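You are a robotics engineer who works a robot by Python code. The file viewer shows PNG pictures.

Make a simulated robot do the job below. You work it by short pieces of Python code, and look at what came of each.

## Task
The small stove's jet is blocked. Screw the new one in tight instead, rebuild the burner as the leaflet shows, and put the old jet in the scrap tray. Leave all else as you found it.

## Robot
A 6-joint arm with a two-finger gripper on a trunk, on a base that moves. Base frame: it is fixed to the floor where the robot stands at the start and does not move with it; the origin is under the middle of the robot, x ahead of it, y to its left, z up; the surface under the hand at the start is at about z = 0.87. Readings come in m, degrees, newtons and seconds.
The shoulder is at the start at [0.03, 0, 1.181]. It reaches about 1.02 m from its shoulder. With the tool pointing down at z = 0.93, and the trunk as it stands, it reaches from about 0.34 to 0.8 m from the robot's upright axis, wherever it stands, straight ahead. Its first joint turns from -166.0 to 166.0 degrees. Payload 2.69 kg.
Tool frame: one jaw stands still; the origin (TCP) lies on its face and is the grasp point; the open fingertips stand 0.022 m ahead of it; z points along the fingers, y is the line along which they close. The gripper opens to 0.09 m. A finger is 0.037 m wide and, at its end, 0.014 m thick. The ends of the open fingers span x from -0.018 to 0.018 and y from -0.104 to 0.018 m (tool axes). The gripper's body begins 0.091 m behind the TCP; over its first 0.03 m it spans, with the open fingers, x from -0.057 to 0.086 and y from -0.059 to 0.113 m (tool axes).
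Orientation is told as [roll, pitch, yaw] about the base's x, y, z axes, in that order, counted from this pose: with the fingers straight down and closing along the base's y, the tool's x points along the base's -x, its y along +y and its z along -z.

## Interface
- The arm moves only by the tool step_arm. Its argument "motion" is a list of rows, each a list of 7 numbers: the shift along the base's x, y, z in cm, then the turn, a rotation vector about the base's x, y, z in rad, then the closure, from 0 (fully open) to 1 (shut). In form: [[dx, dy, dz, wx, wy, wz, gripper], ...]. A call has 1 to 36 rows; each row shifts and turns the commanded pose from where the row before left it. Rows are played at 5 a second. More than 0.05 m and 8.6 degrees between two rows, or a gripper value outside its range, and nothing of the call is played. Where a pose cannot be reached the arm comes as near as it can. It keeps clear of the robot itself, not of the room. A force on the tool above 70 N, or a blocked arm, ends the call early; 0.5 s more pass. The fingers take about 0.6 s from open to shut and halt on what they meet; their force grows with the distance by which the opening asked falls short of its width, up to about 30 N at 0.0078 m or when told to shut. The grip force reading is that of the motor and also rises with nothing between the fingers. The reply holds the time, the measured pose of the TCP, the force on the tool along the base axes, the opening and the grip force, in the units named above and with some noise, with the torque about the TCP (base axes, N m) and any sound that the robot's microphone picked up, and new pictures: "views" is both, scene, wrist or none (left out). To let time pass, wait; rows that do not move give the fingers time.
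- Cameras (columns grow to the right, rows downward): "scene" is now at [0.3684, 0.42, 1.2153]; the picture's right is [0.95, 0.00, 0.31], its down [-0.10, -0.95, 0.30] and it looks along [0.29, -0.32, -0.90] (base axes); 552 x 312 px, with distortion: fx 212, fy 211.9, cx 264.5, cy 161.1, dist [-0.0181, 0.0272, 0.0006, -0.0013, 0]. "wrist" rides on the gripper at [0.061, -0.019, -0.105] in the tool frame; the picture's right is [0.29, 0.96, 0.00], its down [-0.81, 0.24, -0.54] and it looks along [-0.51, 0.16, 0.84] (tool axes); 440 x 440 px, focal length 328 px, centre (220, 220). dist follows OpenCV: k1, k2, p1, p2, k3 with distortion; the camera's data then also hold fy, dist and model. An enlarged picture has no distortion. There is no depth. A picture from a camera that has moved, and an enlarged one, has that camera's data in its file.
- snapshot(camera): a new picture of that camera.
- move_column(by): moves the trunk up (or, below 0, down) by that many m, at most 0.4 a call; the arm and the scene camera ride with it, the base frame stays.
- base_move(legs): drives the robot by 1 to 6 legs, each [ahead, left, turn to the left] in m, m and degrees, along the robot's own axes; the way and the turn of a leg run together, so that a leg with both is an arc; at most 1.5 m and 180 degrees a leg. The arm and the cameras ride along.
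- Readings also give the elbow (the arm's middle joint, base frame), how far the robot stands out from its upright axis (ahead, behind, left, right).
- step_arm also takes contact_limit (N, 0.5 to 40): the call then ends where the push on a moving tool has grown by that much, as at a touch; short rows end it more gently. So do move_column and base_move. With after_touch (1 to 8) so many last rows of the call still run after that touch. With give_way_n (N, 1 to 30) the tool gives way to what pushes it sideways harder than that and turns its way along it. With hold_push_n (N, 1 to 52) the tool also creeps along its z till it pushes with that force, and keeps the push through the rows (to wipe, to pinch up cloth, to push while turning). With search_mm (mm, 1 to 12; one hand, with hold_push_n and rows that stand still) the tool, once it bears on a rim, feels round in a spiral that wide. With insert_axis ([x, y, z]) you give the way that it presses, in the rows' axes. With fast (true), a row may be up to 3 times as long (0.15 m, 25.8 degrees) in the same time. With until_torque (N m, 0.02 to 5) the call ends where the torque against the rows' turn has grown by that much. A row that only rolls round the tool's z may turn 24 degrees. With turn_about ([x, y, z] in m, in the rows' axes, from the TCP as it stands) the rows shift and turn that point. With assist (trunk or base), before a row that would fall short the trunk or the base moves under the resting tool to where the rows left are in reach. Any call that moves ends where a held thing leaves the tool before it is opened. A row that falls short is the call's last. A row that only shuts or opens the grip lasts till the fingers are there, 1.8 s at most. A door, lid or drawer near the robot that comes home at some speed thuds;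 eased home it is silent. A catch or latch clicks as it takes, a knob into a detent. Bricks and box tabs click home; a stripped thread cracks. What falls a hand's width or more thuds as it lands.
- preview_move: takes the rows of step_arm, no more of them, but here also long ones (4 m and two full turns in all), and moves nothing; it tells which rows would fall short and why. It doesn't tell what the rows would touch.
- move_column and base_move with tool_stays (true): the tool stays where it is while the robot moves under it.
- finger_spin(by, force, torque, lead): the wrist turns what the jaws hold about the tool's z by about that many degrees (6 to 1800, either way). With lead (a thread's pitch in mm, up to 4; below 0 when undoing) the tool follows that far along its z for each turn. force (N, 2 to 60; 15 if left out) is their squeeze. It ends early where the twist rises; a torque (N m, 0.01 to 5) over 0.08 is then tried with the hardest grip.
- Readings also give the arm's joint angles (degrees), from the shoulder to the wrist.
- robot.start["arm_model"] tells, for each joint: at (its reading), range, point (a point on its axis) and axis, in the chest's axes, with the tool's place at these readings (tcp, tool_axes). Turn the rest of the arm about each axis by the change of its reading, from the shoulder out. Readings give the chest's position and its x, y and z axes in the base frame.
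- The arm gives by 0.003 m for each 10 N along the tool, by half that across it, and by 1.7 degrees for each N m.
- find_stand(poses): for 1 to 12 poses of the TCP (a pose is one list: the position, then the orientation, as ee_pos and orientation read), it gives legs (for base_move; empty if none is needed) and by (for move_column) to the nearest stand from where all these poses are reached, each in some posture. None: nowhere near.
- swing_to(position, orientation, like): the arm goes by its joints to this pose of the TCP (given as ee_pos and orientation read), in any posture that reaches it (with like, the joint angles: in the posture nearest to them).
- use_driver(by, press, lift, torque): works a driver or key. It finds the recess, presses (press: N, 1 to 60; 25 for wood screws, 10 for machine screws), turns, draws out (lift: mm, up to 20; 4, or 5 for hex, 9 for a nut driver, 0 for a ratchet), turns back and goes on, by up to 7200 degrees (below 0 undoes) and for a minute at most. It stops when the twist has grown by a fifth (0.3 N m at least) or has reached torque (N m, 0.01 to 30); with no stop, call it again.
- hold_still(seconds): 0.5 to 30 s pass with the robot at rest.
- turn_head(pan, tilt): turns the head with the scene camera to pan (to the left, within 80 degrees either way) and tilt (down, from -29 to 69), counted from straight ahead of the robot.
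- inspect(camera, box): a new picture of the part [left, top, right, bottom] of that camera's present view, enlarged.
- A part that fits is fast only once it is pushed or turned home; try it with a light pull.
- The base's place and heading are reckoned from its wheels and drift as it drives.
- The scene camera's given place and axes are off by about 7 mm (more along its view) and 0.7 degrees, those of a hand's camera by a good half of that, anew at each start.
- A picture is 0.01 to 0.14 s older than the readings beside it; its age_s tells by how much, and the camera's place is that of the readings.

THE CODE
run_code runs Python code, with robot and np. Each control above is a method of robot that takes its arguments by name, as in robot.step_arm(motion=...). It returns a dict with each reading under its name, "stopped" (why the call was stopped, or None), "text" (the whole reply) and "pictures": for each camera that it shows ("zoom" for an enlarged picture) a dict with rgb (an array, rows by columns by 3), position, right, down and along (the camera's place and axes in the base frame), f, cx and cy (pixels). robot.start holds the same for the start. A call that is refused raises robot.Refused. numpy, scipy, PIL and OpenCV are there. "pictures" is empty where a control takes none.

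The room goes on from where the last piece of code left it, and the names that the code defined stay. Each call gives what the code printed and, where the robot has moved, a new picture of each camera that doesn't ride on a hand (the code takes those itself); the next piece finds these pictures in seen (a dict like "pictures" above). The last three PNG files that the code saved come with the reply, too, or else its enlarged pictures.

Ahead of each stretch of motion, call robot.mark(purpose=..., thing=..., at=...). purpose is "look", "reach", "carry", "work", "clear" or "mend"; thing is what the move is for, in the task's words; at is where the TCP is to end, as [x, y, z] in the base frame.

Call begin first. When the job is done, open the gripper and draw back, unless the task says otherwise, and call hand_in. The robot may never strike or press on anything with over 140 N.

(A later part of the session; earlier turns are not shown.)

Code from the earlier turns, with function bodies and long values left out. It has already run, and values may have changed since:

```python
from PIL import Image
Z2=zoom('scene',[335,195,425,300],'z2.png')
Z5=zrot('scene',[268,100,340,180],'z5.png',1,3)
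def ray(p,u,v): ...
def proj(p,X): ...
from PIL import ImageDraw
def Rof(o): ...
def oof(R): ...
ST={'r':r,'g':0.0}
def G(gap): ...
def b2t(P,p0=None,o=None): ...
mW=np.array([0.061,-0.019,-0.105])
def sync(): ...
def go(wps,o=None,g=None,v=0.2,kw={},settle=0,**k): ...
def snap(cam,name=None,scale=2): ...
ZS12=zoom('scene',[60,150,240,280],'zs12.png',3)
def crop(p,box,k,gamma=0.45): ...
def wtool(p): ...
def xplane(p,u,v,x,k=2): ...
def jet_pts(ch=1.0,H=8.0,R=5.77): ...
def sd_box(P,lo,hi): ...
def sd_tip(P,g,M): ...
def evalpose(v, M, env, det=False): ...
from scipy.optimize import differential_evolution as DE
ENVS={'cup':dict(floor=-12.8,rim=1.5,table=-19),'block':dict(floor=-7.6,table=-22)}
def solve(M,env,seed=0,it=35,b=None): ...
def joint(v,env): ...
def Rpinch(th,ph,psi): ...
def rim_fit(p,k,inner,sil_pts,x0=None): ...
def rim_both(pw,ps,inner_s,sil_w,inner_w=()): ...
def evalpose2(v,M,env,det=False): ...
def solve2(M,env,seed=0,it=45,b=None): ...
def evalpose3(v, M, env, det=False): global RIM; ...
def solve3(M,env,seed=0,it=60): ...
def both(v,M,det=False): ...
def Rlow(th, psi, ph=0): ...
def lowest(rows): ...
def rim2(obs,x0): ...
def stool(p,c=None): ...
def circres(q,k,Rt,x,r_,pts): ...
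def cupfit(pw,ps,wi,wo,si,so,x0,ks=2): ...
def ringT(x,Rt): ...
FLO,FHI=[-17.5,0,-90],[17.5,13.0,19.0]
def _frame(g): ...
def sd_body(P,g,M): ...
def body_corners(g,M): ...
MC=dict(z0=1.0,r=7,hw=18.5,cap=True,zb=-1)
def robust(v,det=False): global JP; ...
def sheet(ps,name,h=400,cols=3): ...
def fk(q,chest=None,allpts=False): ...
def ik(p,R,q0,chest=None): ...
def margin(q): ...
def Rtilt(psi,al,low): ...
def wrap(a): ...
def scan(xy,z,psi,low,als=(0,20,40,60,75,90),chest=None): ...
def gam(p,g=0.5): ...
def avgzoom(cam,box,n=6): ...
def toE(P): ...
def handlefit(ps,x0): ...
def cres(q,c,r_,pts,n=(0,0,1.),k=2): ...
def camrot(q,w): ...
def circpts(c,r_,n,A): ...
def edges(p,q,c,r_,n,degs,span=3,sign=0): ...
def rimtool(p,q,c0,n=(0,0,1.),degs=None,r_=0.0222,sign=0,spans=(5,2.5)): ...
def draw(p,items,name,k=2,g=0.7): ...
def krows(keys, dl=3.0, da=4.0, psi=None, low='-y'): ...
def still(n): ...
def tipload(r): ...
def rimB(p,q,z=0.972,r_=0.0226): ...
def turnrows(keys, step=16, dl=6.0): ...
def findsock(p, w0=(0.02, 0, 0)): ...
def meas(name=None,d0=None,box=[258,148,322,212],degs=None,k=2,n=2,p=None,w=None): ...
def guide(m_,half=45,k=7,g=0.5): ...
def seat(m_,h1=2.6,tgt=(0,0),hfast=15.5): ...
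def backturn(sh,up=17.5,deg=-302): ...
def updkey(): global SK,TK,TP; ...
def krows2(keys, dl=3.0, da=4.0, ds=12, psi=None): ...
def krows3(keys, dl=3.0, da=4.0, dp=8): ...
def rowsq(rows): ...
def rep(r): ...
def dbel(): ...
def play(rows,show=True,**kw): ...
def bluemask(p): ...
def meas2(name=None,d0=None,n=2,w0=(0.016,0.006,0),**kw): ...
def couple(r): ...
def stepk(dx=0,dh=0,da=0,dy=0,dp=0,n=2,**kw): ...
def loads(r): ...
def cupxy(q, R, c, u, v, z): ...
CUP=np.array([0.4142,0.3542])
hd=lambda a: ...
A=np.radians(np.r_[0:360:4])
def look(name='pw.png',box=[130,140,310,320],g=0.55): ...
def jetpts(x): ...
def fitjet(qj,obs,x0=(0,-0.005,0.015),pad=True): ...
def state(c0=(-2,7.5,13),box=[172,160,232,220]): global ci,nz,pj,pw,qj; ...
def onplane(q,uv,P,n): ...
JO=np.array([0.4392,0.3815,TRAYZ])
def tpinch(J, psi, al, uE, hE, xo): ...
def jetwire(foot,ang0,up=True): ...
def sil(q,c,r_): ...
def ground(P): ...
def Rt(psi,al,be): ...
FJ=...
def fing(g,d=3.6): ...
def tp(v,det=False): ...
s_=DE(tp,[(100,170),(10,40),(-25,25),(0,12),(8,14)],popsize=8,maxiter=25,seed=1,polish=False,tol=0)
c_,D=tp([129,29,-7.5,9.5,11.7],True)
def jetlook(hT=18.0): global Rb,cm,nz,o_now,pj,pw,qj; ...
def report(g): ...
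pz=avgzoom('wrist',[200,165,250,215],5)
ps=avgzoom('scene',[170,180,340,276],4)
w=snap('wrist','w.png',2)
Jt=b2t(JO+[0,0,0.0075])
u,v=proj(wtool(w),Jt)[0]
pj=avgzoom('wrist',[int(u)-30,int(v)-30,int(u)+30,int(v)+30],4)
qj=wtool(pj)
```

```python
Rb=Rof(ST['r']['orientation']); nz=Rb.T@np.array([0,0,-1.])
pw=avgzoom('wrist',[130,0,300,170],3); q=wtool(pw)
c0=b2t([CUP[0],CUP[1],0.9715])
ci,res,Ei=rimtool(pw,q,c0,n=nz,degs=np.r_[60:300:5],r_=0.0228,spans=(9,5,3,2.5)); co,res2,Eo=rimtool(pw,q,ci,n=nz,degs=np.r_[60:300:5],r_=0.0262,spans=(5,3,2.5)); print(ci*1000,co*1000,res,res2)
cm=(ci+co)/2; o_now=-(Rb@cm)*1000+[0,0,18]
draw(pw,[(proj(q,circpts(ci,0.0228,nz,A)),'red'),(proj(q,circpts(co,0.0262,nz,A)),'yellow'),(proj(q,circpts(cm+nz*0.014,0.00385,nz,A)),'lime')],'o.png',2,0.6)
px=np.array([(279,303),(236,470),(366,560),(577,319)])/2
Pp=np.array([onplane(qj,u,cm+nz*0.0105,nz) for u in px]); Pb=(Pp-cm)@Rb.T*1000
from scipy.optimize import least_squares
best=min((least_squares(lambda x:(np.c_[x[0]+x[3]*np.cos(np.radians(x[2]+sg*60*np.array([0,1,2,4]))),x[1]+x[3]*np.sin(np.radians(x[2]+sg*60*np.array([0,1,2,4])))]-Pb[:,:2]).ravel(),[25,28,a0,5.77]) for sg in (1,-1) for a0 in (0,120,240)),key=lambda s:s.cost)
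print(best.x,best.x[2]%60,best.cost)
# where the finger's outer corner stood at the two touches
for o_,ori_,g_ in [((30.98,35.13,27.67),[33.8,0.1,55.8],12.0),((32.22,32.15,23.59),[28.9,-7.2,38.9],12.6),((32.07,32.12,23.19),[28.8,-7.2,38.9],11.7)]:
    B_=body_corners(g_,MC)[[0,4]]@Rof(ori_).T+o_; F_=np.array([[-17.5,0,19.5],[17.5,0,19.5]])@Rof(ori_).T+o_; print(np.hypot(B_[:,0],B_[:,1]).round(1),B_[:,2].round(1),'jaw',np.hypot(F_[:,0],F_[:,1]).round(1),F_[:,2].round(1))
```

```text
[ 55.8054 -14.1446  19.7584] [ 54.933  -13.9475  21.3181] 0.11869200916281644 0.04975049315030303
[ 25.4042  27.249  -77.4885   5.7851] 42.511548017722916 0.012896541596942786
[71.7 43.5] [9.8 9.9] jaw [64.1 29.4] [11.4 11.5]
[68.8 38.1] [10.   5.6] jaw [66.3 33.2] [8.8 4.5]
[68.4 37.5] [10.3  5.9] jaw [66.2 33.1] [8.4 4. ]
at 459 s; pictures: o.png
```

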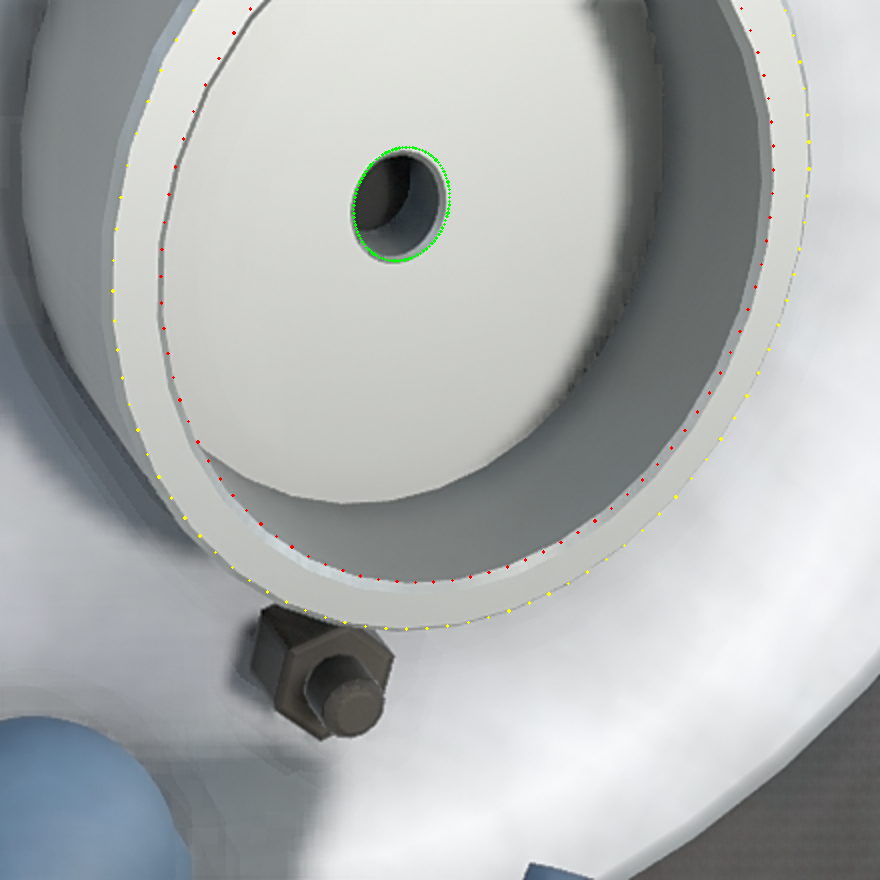

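```python
pf=avgzoom('wrist',[70,130,200,260],6); crop(pf,[0,0,440,440],2,0.55).save('pf.png'); qf=wtool(pf)
pf2=avgzoom('wrist',[120,200,180,260],6); crop(pf2,[0,0,440,440],2,0.45).save('pf2.png'); qf2=wtool(pf2)
pf3=avgzoom('wrist',[120,135,180,195],6); crop(pf3,[0,0,440,440],2,0.55).save('pf3.png'); qf3=wtool(pf3)
```

```text
at 459 s; pictures: pf.png, pf2.png, pf3.png
```

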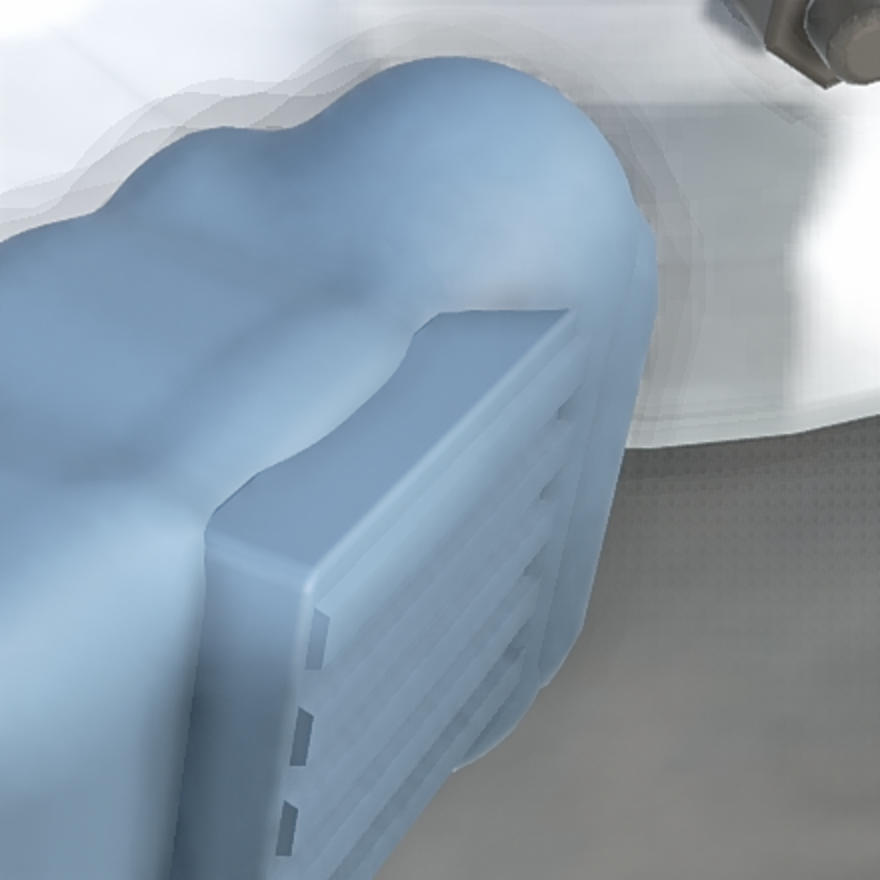

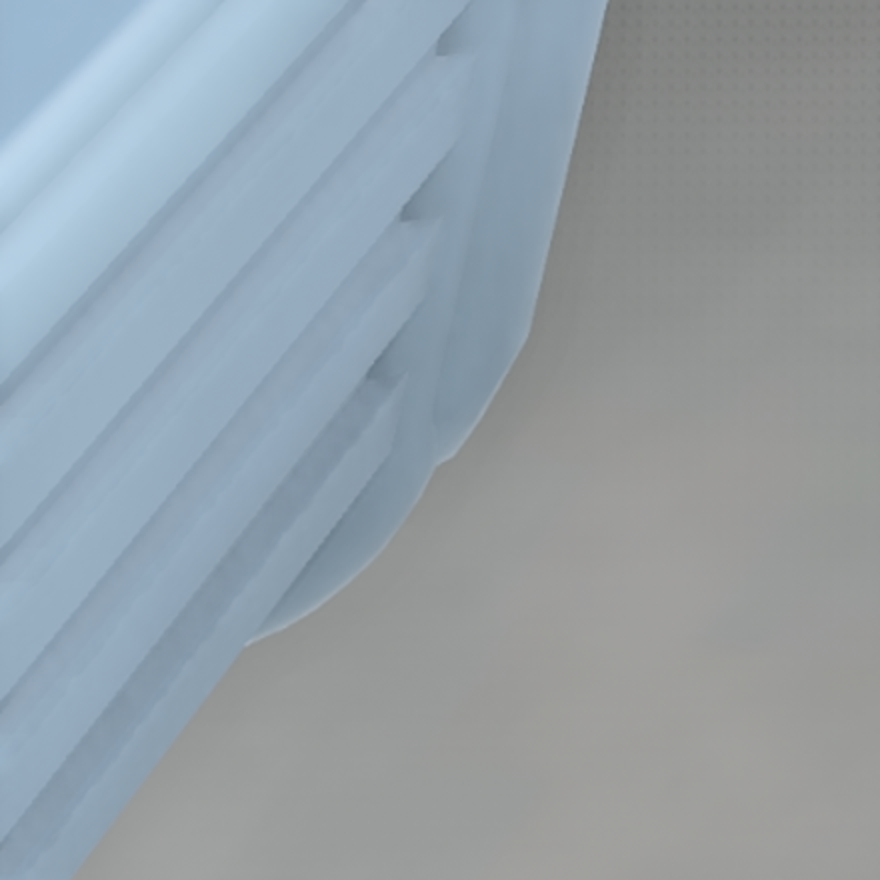

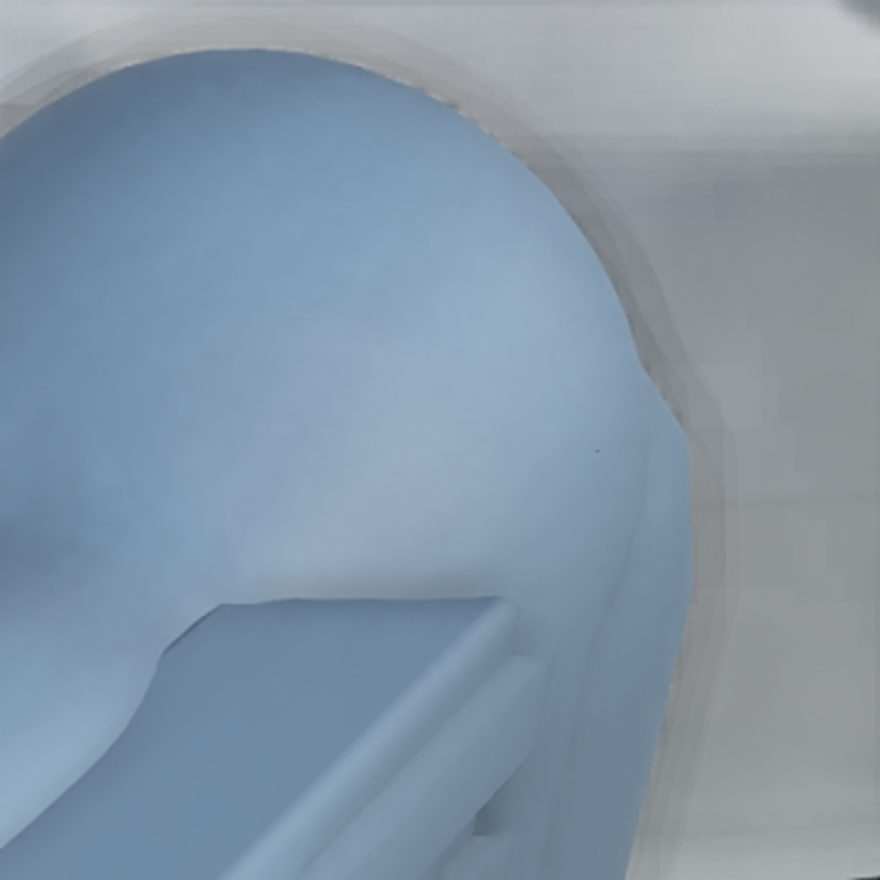

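```python
def sympair(a,b):
    f=lambda x:np.r_[proj(qf3,np.array([x[0],x[1],x[2]])/1000)[0]*2-a,proj(qf2,np.array([-x[0],x[1],x[2]])/1000)[0]*2-b]
    s=least_squares(f,[11,-22,3]); return s.x.round(2),s.fun.round(1)
print(sympair((693,598),(528,335))); print(sympair((689,435),(453,457)))
near=[(0,142),(120,70),(240,48),(370,70),(500,143),(590,240),(638,355)]; far=[(436,470),(380,553),(310,612),(246,644)]
def dist(q,uv,c):
    o,d=ray(q,uv[0]/2,uv[1]/2); v=c-o*1000; return np.linalg.norm(v-d*(v@d))
s=least_squares(lambda x:[dist(qf3,u,x[:3])-x[3] for u in near]+[dist(qf2,u,x[:3]*[-1,1,1])-x[3] for u in far],[10,-32,5,9]); print('lobe',s.x.round(2),np.round(s.fun,2))
# second bump and the back of the finger, if they reach as far to the side as the lobe
for u in [(215,127),(130,170),(100,208),(300,127),(0,243)]:
    o,d=ray(qf,u[0]/2,u[1]/2); print(u,[((o+d*(xx/1000-o[0])/d[0])*1000)[1:].round(1) for xx in (18,15,12)])
# fixed jaw tip corner, for a check of the side offset
print(mW*1000)
```

```text
(array([ 11.02, -22.64,   3.98]), array([-0.4, -0.1,  0.5,  0.1]))
(array([ 15.52, -23.76,   3.69]), array([-4.3, -1. ,  4.8,  1.1]))
lobe [ 12.92 -33.56   2.17   9.48] [-0.07  0.03  0.08  0.02 -0.05 -0.01 -0.08  0.07  0.04  0.   -0.04]
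(215, 127) [array([-45.5,  -3.6]), array([-47.2,   3. ]), array([-48.9,   9.6])]
(130, 170) [array([-47.3, -10.9]), array([-49.1,  -4.7]), array([-50.9,   1.5])]
(100, 208) [array([-47.1, -15.5]), array([-48.8,  -9.6]), array([-50.6,  -3.7])]
(300, 127) [array([-42.1,  -0.9]), array([-43.5,   5.9]), array([-45. ,  12.7])]
(0, 243) [array([-49.3, -21.1]), array([-51.3, -15.5]), array([-53.2, -10. ])]
[  61.  -19. -105.]
at 459 s; pictures: none, as the robot has not moved
```

```python
JR=np.array([25.4,27.25,0.]); JPt=jetwire(np.zeros(3),42.5)*1000
def ground(P):
    rr=np.hypot(P[:,0],P[:,1]); return np.where(rr>77,-3,np.clip((rr-61)/(68-61),0,1)*7.0)
def tp2(v,det=False,d=2.8,g0=9.3):
    psi,al,be,xo=v; R=Rt(psi,al,be); Jl=JPt@R
    def place(h,c):
        y0=Jl[:,1].max()+c; z=(h-R[2,1]*y0)/R[2,2]
        return JR+R@np.array([0,y0,z])-R@np.array([xo,0,19.5])
    def low(g,c):
        for h in np.arange(0,14,0.2):
            o=place(h,c); body,cap=fing(g,d); P=np.vstack([FJ,body])@R.T+o; C=cap@R.T+o
            if (P[:,2]-ground(P)).min()>0 and (C[:,2]-7-ground(C)).min()>0: break
        return h,o,P,C
    h,o,P,C=low(g0,1.0)
    rr=np.hypot(P[:,0],P[:,1]); cl=np.maximum(rr-26.5,P[:,2]-18.5).min(); cl2=(np.hypot(C[:,0],C[:,1])-33.5).min(); rK=rr[len(FJ):][P[len(FJ):,2]<7].max(); rF=rr[:len(FJ)][P[:len(FJ),2]<5].max() if h<4.5 else 0
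    free=sd_tip((JPt+JR-o)@R,g0,MC).min()
    h2,o2,P2,C2=low(6.5,0); Jt_=(JPt+JR-o2)@R
    for g in np.arange(g0,0,-0.05):
        sd=sd_tip(Jt_,g,MC)
        if sd.min()<0: break
    k=sd.argmin(); cc=np.array([np.clip(Jt_[k,0],-11.5,11.5),-g-7,1+0.25*(g-10)])@R.T+o2
    cost=cc[2]-g+3*max(0,1.3-cl)+3*max(0,1.0-cl2)+2*max(0,abs(xo)-9)
    return (cost,dict(h=h,h2=h2,cl=cl,cl2=cl2,rK=rK,rF=rF,free=free,g=g,hc=cc[2],o=o,o2=o2,R=R)) if det else cost
s_=DE(tp2,[(110,150),(24,38),(-8,2),(3,12)],popsize=7,maxiter=18,seed=1,polish=False,tol=0); c_,D=tp2(s_.x,True); print(s_.x.round(1),{k:np.round(v,1) for k,v in D.items() if k!='R'})
```

```text
Traceback (most recent call last):
  File "code234", line 24, in <module>
    s_=DE(tp2,[(110,150),(24,38),(-8,2),(3,12)],popsize=7,maxiter=18,seed=1,polish=False,tol=0); c_,D=tp2(s_.x,True); print(s_.x.round(1),{k:np.round(v,1) for k,v in D.items() if k!='R'})
  File "code234", line 15, in tp2
    rr=np.hypot(P[:,0],P[:,1]); cl=np.maximum(rr-26.5,P[:,2]-18.5).min(); cl2=(np.hypot(C[:,0],C[:,1])-33.5).min(); rK=rr[len(FJ):][P[len(FJ):,2]<7].max(); rF=rr[:len(FJ)][P[:len(FJ),2]<5].max() if h<4.5 else 0
                                                                                                                       ~~~~~~~~~~~~~~~~~~~~~~~~~~~~~~~~~^^
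ValueError: zero-size array to reduction operation maximum which has no identity
at 459 s; pictures: none, as the robot has not moved
```

```python
def tp2(v,det=False,d=2.8,g0=9.3):
    psi,al,be,xo=v; R=Rt(psi,al,be); Jl=JPt@R
    def place(h,c):
        y0=Jl[:,1].max()+c; z=(h-R[2,1]*y0)/R[2,2]
        return JR+R@np.array([0,y0,z])-R@np.array([xo,0,19.5])
    def low(g,c):
        body,cap=fing(g,d); P0=np.vstack([FJ,body])@R.T; C0=cap@R.T
        for h in np.arange(0,14,0.2):
            o=place(h,c); P=P0+o; C=C0+o
            if (P[:,2]-ground(P)).min()>0 and (C[:,2]-7-ground(C)).min()>0: break
        return h,o,P,C
    h,o,P,C=low(g0,1.0)
    rr=np.hypot(P[:,0],P[:,1]); cl=np.maximum(rr-26.5,P[:,2]-18.5).min(); cl2=(np.hypot(C[:,0],C[:,1])-33.5).min(); rK=rr[len(FJ)]; rF=rr[0]
    free=sd_tip((JPt+JR-o)@R,g0,MC).min()
    h2,o2,P2,C2=low(6.5,0); Jt_=(JPt+JR-o2)@R
    for g in np.arange(g0,0,-0.05):
        sd=sd_tip(Jt_,g,MC)
        if sd.min()<0: break
    k=sd.argmin(); cc=np.array([np.clip(Jt_[k,0],-11.5,11.5),-g-7,1+0.25*(g-10)])@R.T+o2
    cost=cc[2]-g+3*max(0,1.3-cl)+3*max(0,1.0-cl2)+2*max(0,abs(xo)-9)
    return (cost,dict(h=h,h2=h2,cl=cl,cl2=cl2,rK=rK,rF=rF,free=free,g=g,hc=cc[2],o=o,o2=o2,R=R)) if det else cost
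s_=DE(tp2,[(110,150),(24,38),(-8,2),(3,12)],popsize=7,maxiter=25,seed=1,polish=False,tol=0); c_,D=tp2(s_.x,True); print(s_.x.round(1),{k:np.round(v,1) for k,v in D.items() if k!='R'})
for v in [(125,32,0,7.5),(125,32,-2,7.5),(122,32,-2,7.5),(128,32,-2,8.5)]:
    c_,D_=tp2(v,True); print(v,{k:np.round(x,1) for k,x in D_.items() if k!='R'})
```

```text
[128.1  35.4  -6.8   9.4] {'h': np.float64(4.0), 'h2': np.float64(1.2), 'cl': np.float64(0.7), 'cl2': np.float64(1.1), 'rK': np.float64(65.7), 'rF': np.float64(64.9), 'free': np.float64(2.4), 'g': np.float64(7.0), 'hc': np.float64(8.5), 'o': array([31.8, 30.3, 20.9]), 'o2': array([31.6, 31.1, 18.1])}
(125, 32, 0, 7.5) {'h': np.float64(3.0), 'h2': np.float64(2.8), 'cl': np.float64(0.9), 'cl2': np.float64(-0.5), 'rK': np.float64(63.4), 'rF': np.float64(63.9), 'free': np.float64(2.1), 'g': np.float64(0.0), 'hc': np.float64(16.9), 'o': array([31.9, 31. , 19.5]), 'o2': array([32.5, 30.1, 19.3])}
(125, 32, -2, 7.5) {'h': np.float64(2.2), 'h2': np.float64(1.8), 'cl': np.float64(0.3), 'cl2': np.float64(-0.9), 'rK': np.float64(63.2), 'rF': np.float64(63.9), 'free': np.float64(1.4), 'g': np.float64(2.4), 'hc': np.float64(14.1), 'o': array([31.1, 31. , 19. ]), 'o2': array([31.7, 30.3, 18.6])}
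(122, 32, -2, 7.5) {'h': np.float64(2.2), 'h2': np.float64(2.0), 'cl': np.float64(-0.5), 'cl2': np.float64(-1.6), 'rK': np.float64(62.4), 'rF': np.float64(64.0), 'free': np.float64(1.3), 'g': np.float64(2.0), 'hc': np.float64(14.6), 'o': array([31.3, 30.7, 19. ]), 'o2': array([31.9, 29.8, 18.8])}
(128, 32, -2, 8.5) {'h': np.float64(4.0), 'h2': np.float64(2.6), 'cl': np.float64(1.3), 'cl2': np.float64(1.1), 'rK': np.float64(65.3), 'rF': np.float64(64.4), 'free': np.float64(3.1), 'g': np.float64(0.0), 'hc': np.float64(16.7), 'o': array([32.3, 31. , 20.8]), 'o2': array([32.6, 30.8, 19.4])}
at 459 s; pictures: none, as the robot has not moved
```

```python
c_,D=tp2((128.5,35.7,-6.8,9.6),True); print({k:np.round(v,1) for k,v in D.items() if k!='R'}); print(o_now)
sync()
robot.mark(purpose='mend',thing='old jet on the drip tray: pinch it again, lower',at=list((ST['cmd']+(D['o']-o_now)/1000).round(4)))
p_t=ST['cmd']+(D['o']-o_now)/1000
r=go([p_t+[0,0,0.017],p_t+[0,0,0.0065]],oof(D['R']),G(0.0093),v=0.05,blend=0.01,gspan=(0,0.5),ospan=(0,0.7),settle=1,kw=dict(contact_limit=6))
jetlook(); report(r['finger_gap']*1000)
```

```text
{'h': np.float64(4.6), 'h2': np.float64(1.6), 'cl': np.float64(0.7), 'cl2': np.float64(1.5), 'rK': np.float64(66.1), 'rF': np.float64(64.9), 'free': np.float64(2.9), 'g': np.float64(6.4), 'hc': np.float64(9.2), 'o': array([32.2, 30.1, 21.5]), 'o2': array([31.9, 31. , 18.5])}
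[39.0901 34.2724 49.3405]
t: 460.9 | ee_pos: [0.4479, 0.3841, 0.9799] | orientation: [35.9, -7.0, 38.5] | wrist_force: [0.2, 0.8, 0.2] | wrist_torque: [0.0, 0.02, -0.03] | finger_gap: 0.0087 | finger_force: 0.1 | joint angles: [-28.2, 41.8, 0.0, 103.1, 51.9, 49.0, -52.7]
   > joints allow a turn about the tool's z of: [220.0, -120.0]
  cmd [0.4459 0.383  0.9804] cam pose [0.447  0.3843 0.9801] [35.8023 -7.0863 38.5617]
[44.0872 -5.3266  1.9751] [44.017  -4.8852  1.1663] 0.051262643890111204 0.041944221709390786
tool origin [31.7633 29.4423 27.6627] wanted [32.238  30.0731 21.4609]
fixed jaw low 9.8 (vs ground 9.8) | body low 9.5 (vs ground 9.0) | capsule centre [19.4 18.7 18.  17.3 16.6] cup 1.3
jet to pad 4.5 to tip 5.7 jet foot in tool [  9.7 -13.8  22.9]
at 461 s; pictures: scene, o2.png
```

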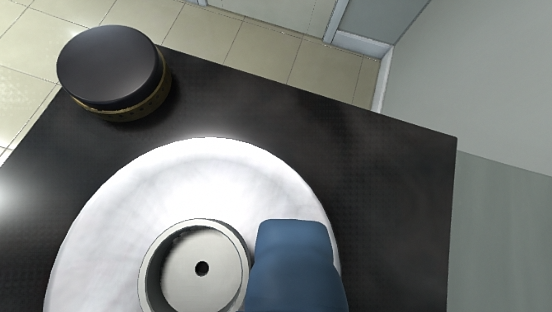

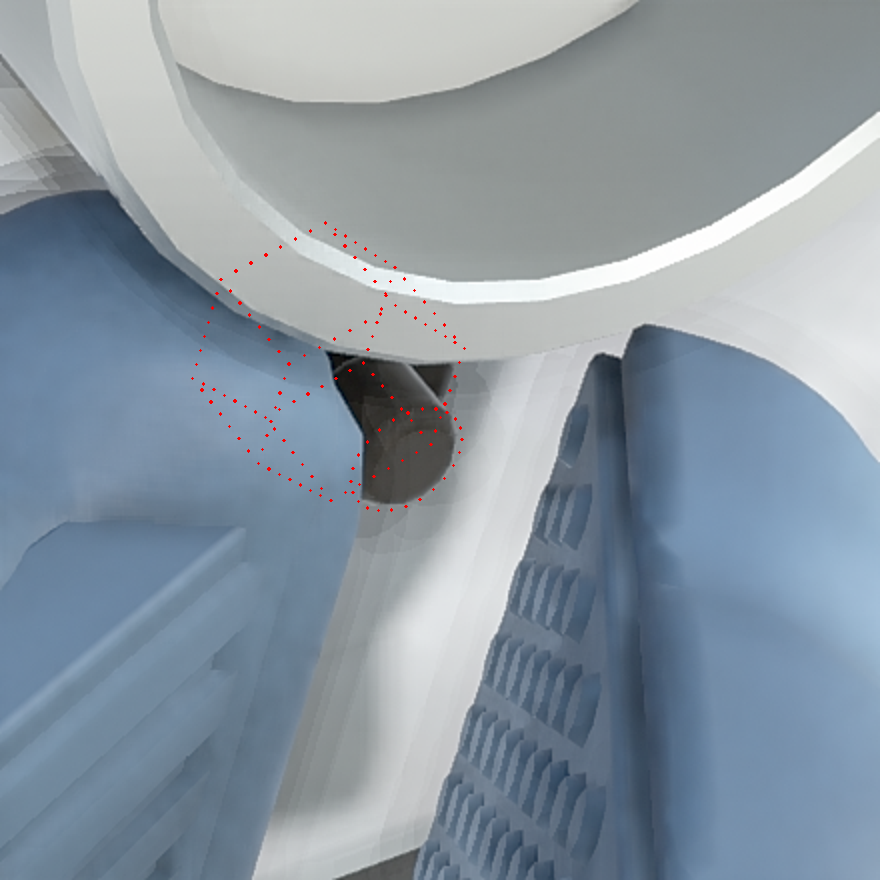

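```python
g=ST['g']; sh=np.array([0.4,1.2,0])/10
rows=[[*(sh*0.6+[0,0,-0.15]),0,0,0,g],[*(sh*0.4+[0,0,-0.2]),0,0,0,g]]+[[0,0,-0.16,0,0,0,g]]*5
r=play(rows+still(1),contact_limit=4)
jetlook(); report(r['finger_gap']*1000)
B_=body_corners(r['finger_gap']*1000,MC)[[0,4]]@Rb.T+o_now; print('K',np.hypot(B_[:,0],B_[:,1]).round(1),B_[:,2].round(1))
```

```text
t: 462.4 | ee_pos: [0.4502, 0.3854, 0.9746] | orientation: [35.7, -7.0, 38.6] | wrist_force: [1.1, 0.7, 1.2] | wrist_torque: [0.0, 0.02, 0.0] | finger_gap: 0.0084 | finger_force: 0.1 | joint angles: [-28.3, 42.5, 0.0, 102.6, 51.9, 48.8, -52.8] | stopped: stopped in row 5: the force on the tool changed by as much as was asked; the commanded pose now lies on the row's line, as far along as the tool got
   > joints allow a turn about the tool's z of: [220.0, -120.0]
   > stopped in row 5: the force on the tool changed by as much as was asked; the commanded pose now lies on the row's line, as far along as the tool got
[46.1862 -2.2385 -1.81  ] [46.1275 -1.8362 -2.711 ] 0.04012225802937398 0.0496164321282834
tool origin [33.9916 30.9687 23.0227] wanted [32.238  30.0731 21.4609]
fixed jaw low 5.1 (vs ground 3.7) | body low 5.2 (vs ground 2.5) | capsule centre [15.  14.3 13.6 12.9 12.2] cup 2.6
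jet to pad 1.4 to tip 3.6 jet foot in tool [ 11.8 -10.7  19.1]
K [68.4 36.8] [9.5 5.2]
at 462 s; pictures: scene, o2.png
```

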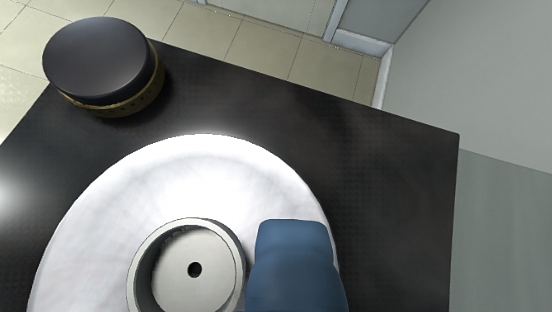

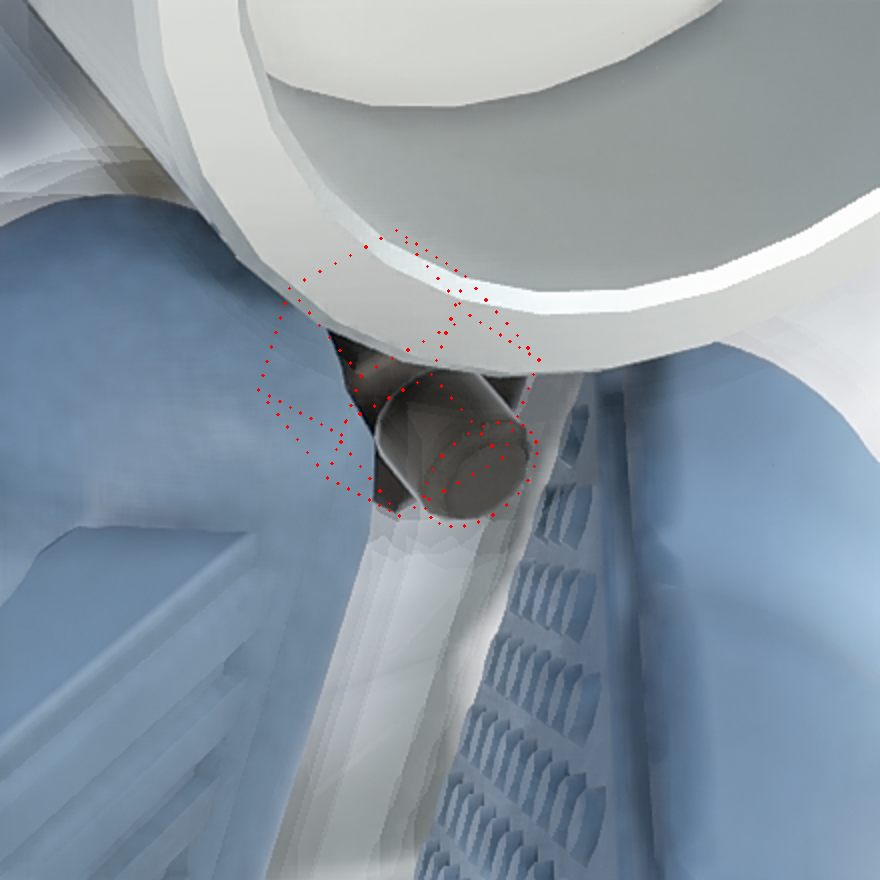

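```python
rows=[[-0.12,-0.02,0.02,0,0,0,g],[-0.11,-0.02,-0.03,0,0,0,g],[-0.04,0,-0.12,0,0,0,g]]+[[0,0,-0.13,0,0,0,g]]*3
r=play(rows+still(1),contact_limit=6)
jetlook(); report(r['finger_gap']*1000)
B_=body_corners(r['finger_gap']*1000,MC)[[0,4]]@Rb.T+o_now; print('K',np.hypot(B_[:,0],B_[:,1]).round(1),B_[:,2].round(1))
```

```text
t: 464.2 | ee_pos: [0.4475, 0.3846, 0.9748] | orientation: [35.5, -7.1, 38.6] | wrist_force: [0.1, 1.3, 2.2] | wrist_torque: [-0.02, -0.03, -0.02] | finger_gap: 0.0084 | finger_force: 0.0 | joint angles: [-28.4, 42.2, 0.0, 103.1, 51.9, 48.4, -52.9] | stopped: stopped in row 6: the force on the tool changed by as much as was asked; the commanded pose now lies on the row's line, as far along as the tool got
   > joints allow a turn about the tool's z of: [220.0, -120.0]
   > stopped in row 6: the force on the tool changed by as much as was asked; the commanded pose now lies on the row's line, as far along as the tool got
[43.6072 -3.0237 -2.1052] [43.5355 -2.5966 -2.9396] 0.04963688004076816 0.05544483884744114
tool origin [31.445  29.9907 22.9493] wanted [32.238  30.0731 21.4609]
fixed jaw low 5.0 (vs ground 5.0) | body low 5.2 (vs ground 4.8) | capsule centre [15.  14.3 13.6 12.9 12.2] cup 0.4
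jet to pad 2.2 to tip 2.9 jet foot in tool [  9.2 -11.4  18.9]
K [65.7 34.2] [9.5 5.2]
at 464 s; pictures: scene, o2.png
```

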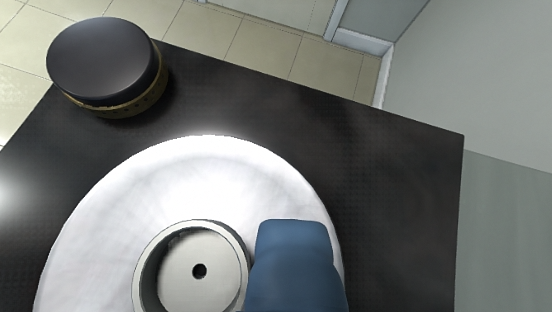

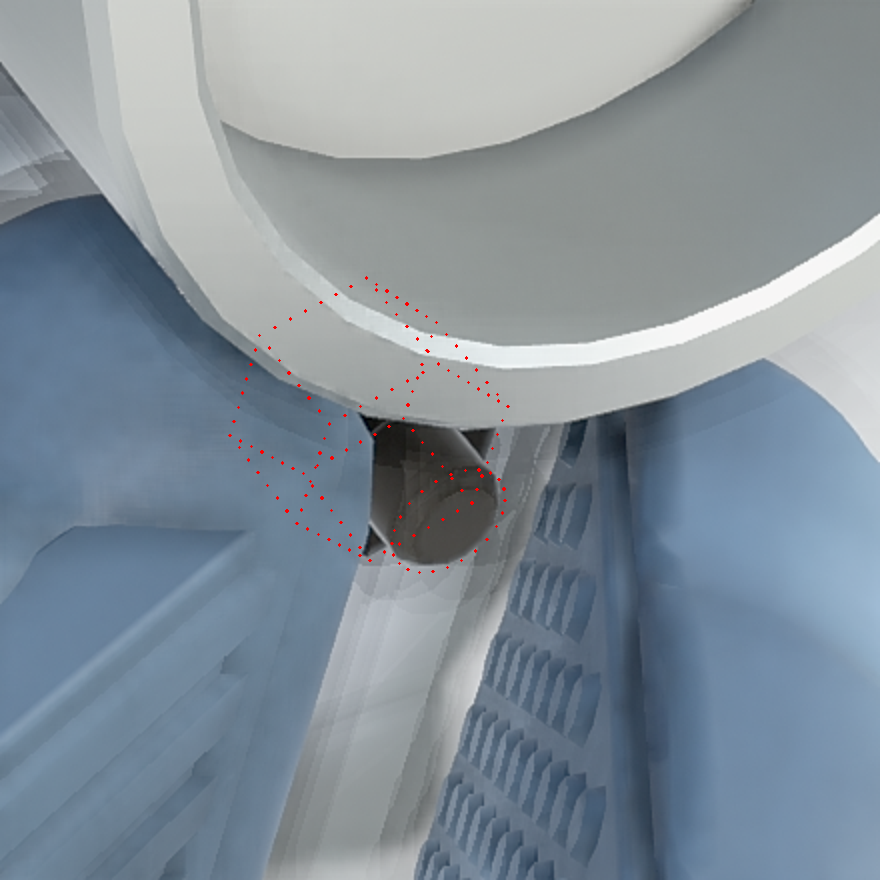

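```python
r=play([[0,0,-0.15,0,0,0,g]]*2+still(3))
import re
def contact(r):
    mf=[l for l in r['text'].split('\n') if l.startswith('mean force')]; F=np.array(eval(mf[0].split(':')[1])) if mf else np.array(r['wrist_force'])
    R=Rof(r['orientation']); Ft=F@R; Tt=np.array(r['wrist_torque'])@R; p0=np.cross(Ft,Tt)/(Ft@Ft); d=Ft/np.linalg.norm(Ft)
    print('F tool',Ft.round(1),'T tool',Tt.round(3),'line:',[((p0+d*(z/1000-p0[2])/d[2])*1000).round(1) for z in (0,5,10,19.5)])
contact(r)
```

```text
t: 465.2 | ee_pos: [0.4475, 0.3839, 0.9745] | orientation: [35.3, -7.1, 38.6] | wrist_force: [2.3, 0.1, 6.5] | wrist_torque: [-0.14, -0.07, 0.02] | finger_gap: 0.0077 | finger_force: 0.0 | joint angles: [-28.4, 42.3, 0.0, 103.1, 51.9, 48.2, -52.9]
   > mean force: [2.34, -0.08, 6.17]
   > joints allow a turn about the tool's z of: [220.0, -120.0]
F tool [-2.5  2.2 -5.7] T tool [ 0.149  0.049 -0.013] line: [array([ 10.3, -24.2,   0. ]), array([ 12.6, -26.1,   5. ]), array([ 14.8, -28. ,  10. ]), array([ 19. , -31.6,  19.5])]
at 465 s; pictures: scene
```

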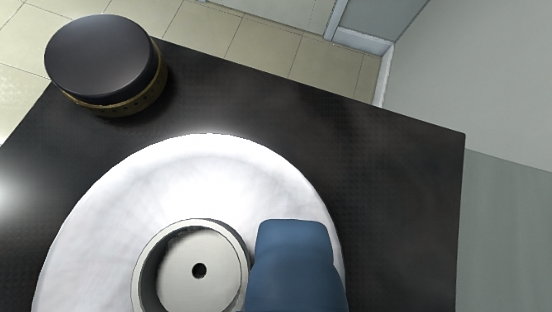

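```python
print(ENVS); print(FLO,FHI)
names=['Z1','Z2','Z3','Z4','Z5','Z6','ZW12','ZS12','ZW12b','ZWk','pJ','ZB','pS1','pS2','pS3','pS4','S12','S13','S50','S53']
W_=Image.new('RGB',(320*5,300*4))
for i,n_ in enumerate(names):
    p=globals()[n_]; h_,w_=p['rgb'].shape[:2]; k=min(320/w_,300/h_); im=crop(p,[0,0,w_,h_],1,0.8).resize((int(w_*k),int(h_*k))); ImageDraw.Draw(im).text((4,4),n_,fill='red'); W_.paste(im,((i%5)*320,(i//5)*300))
W_.save('ov.png')
```

```text
{'cup': {'floor': -12.8, 'rim': 1.5, 'table': -19}, 'block': {'floor': -7.6, 'table': -22}}
[-17.5, 0, -90] [17.5, 13.0, 19.0]
at 465 s; pictures: ov.png
```

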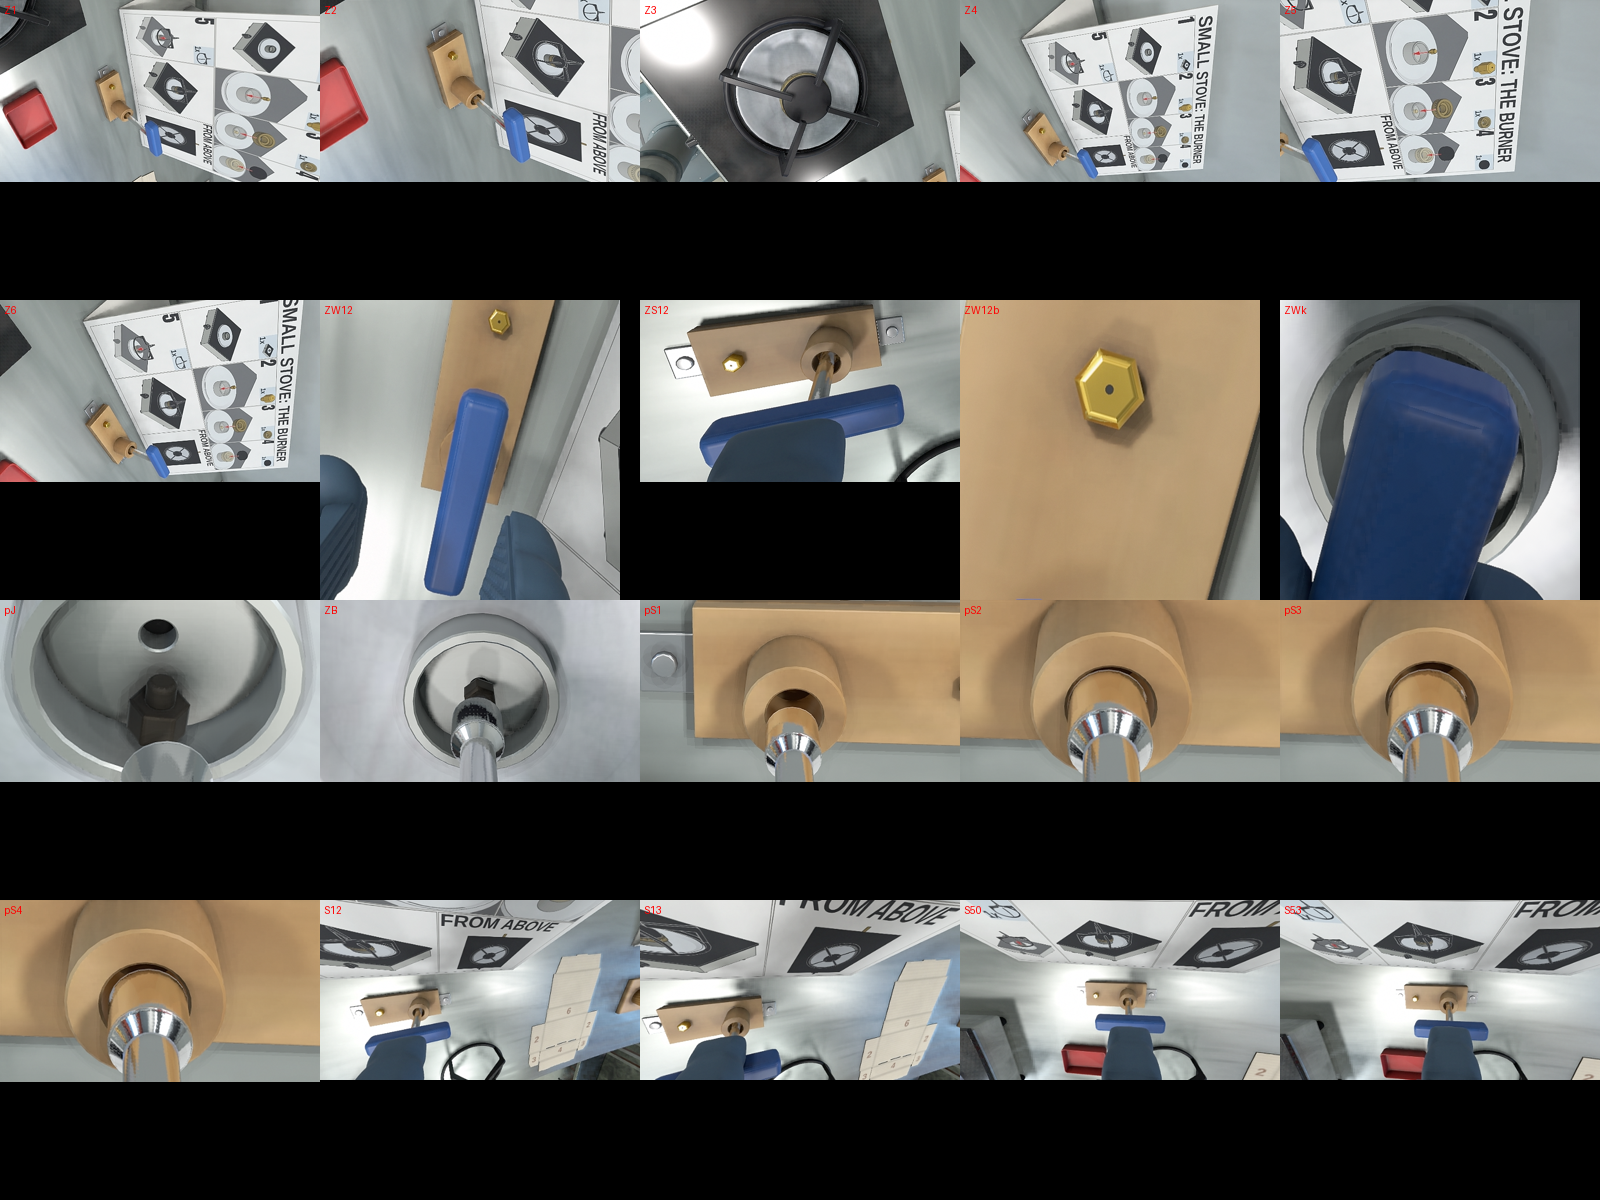

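```python
p=ZS12; print(p['rgb'].shape); crop(p,[0,0,p['rgb'].shape[1],p['rgb'].shape[0]],2,0.8).save('a.png')
p=Z2; crop(p,[0,0,p['rgb'].shape[1],p['rgb'].shape[0]],2,0.8).save('b.png')
p=Z5; crop(p,[0,0,p['rgb'].shape[1],p['rgb'].shape[0]],2,0.8).save('c.png')
```

```text
(315, 552, 3)
at 465 s; pictures: a.png, b.png, c.png
```

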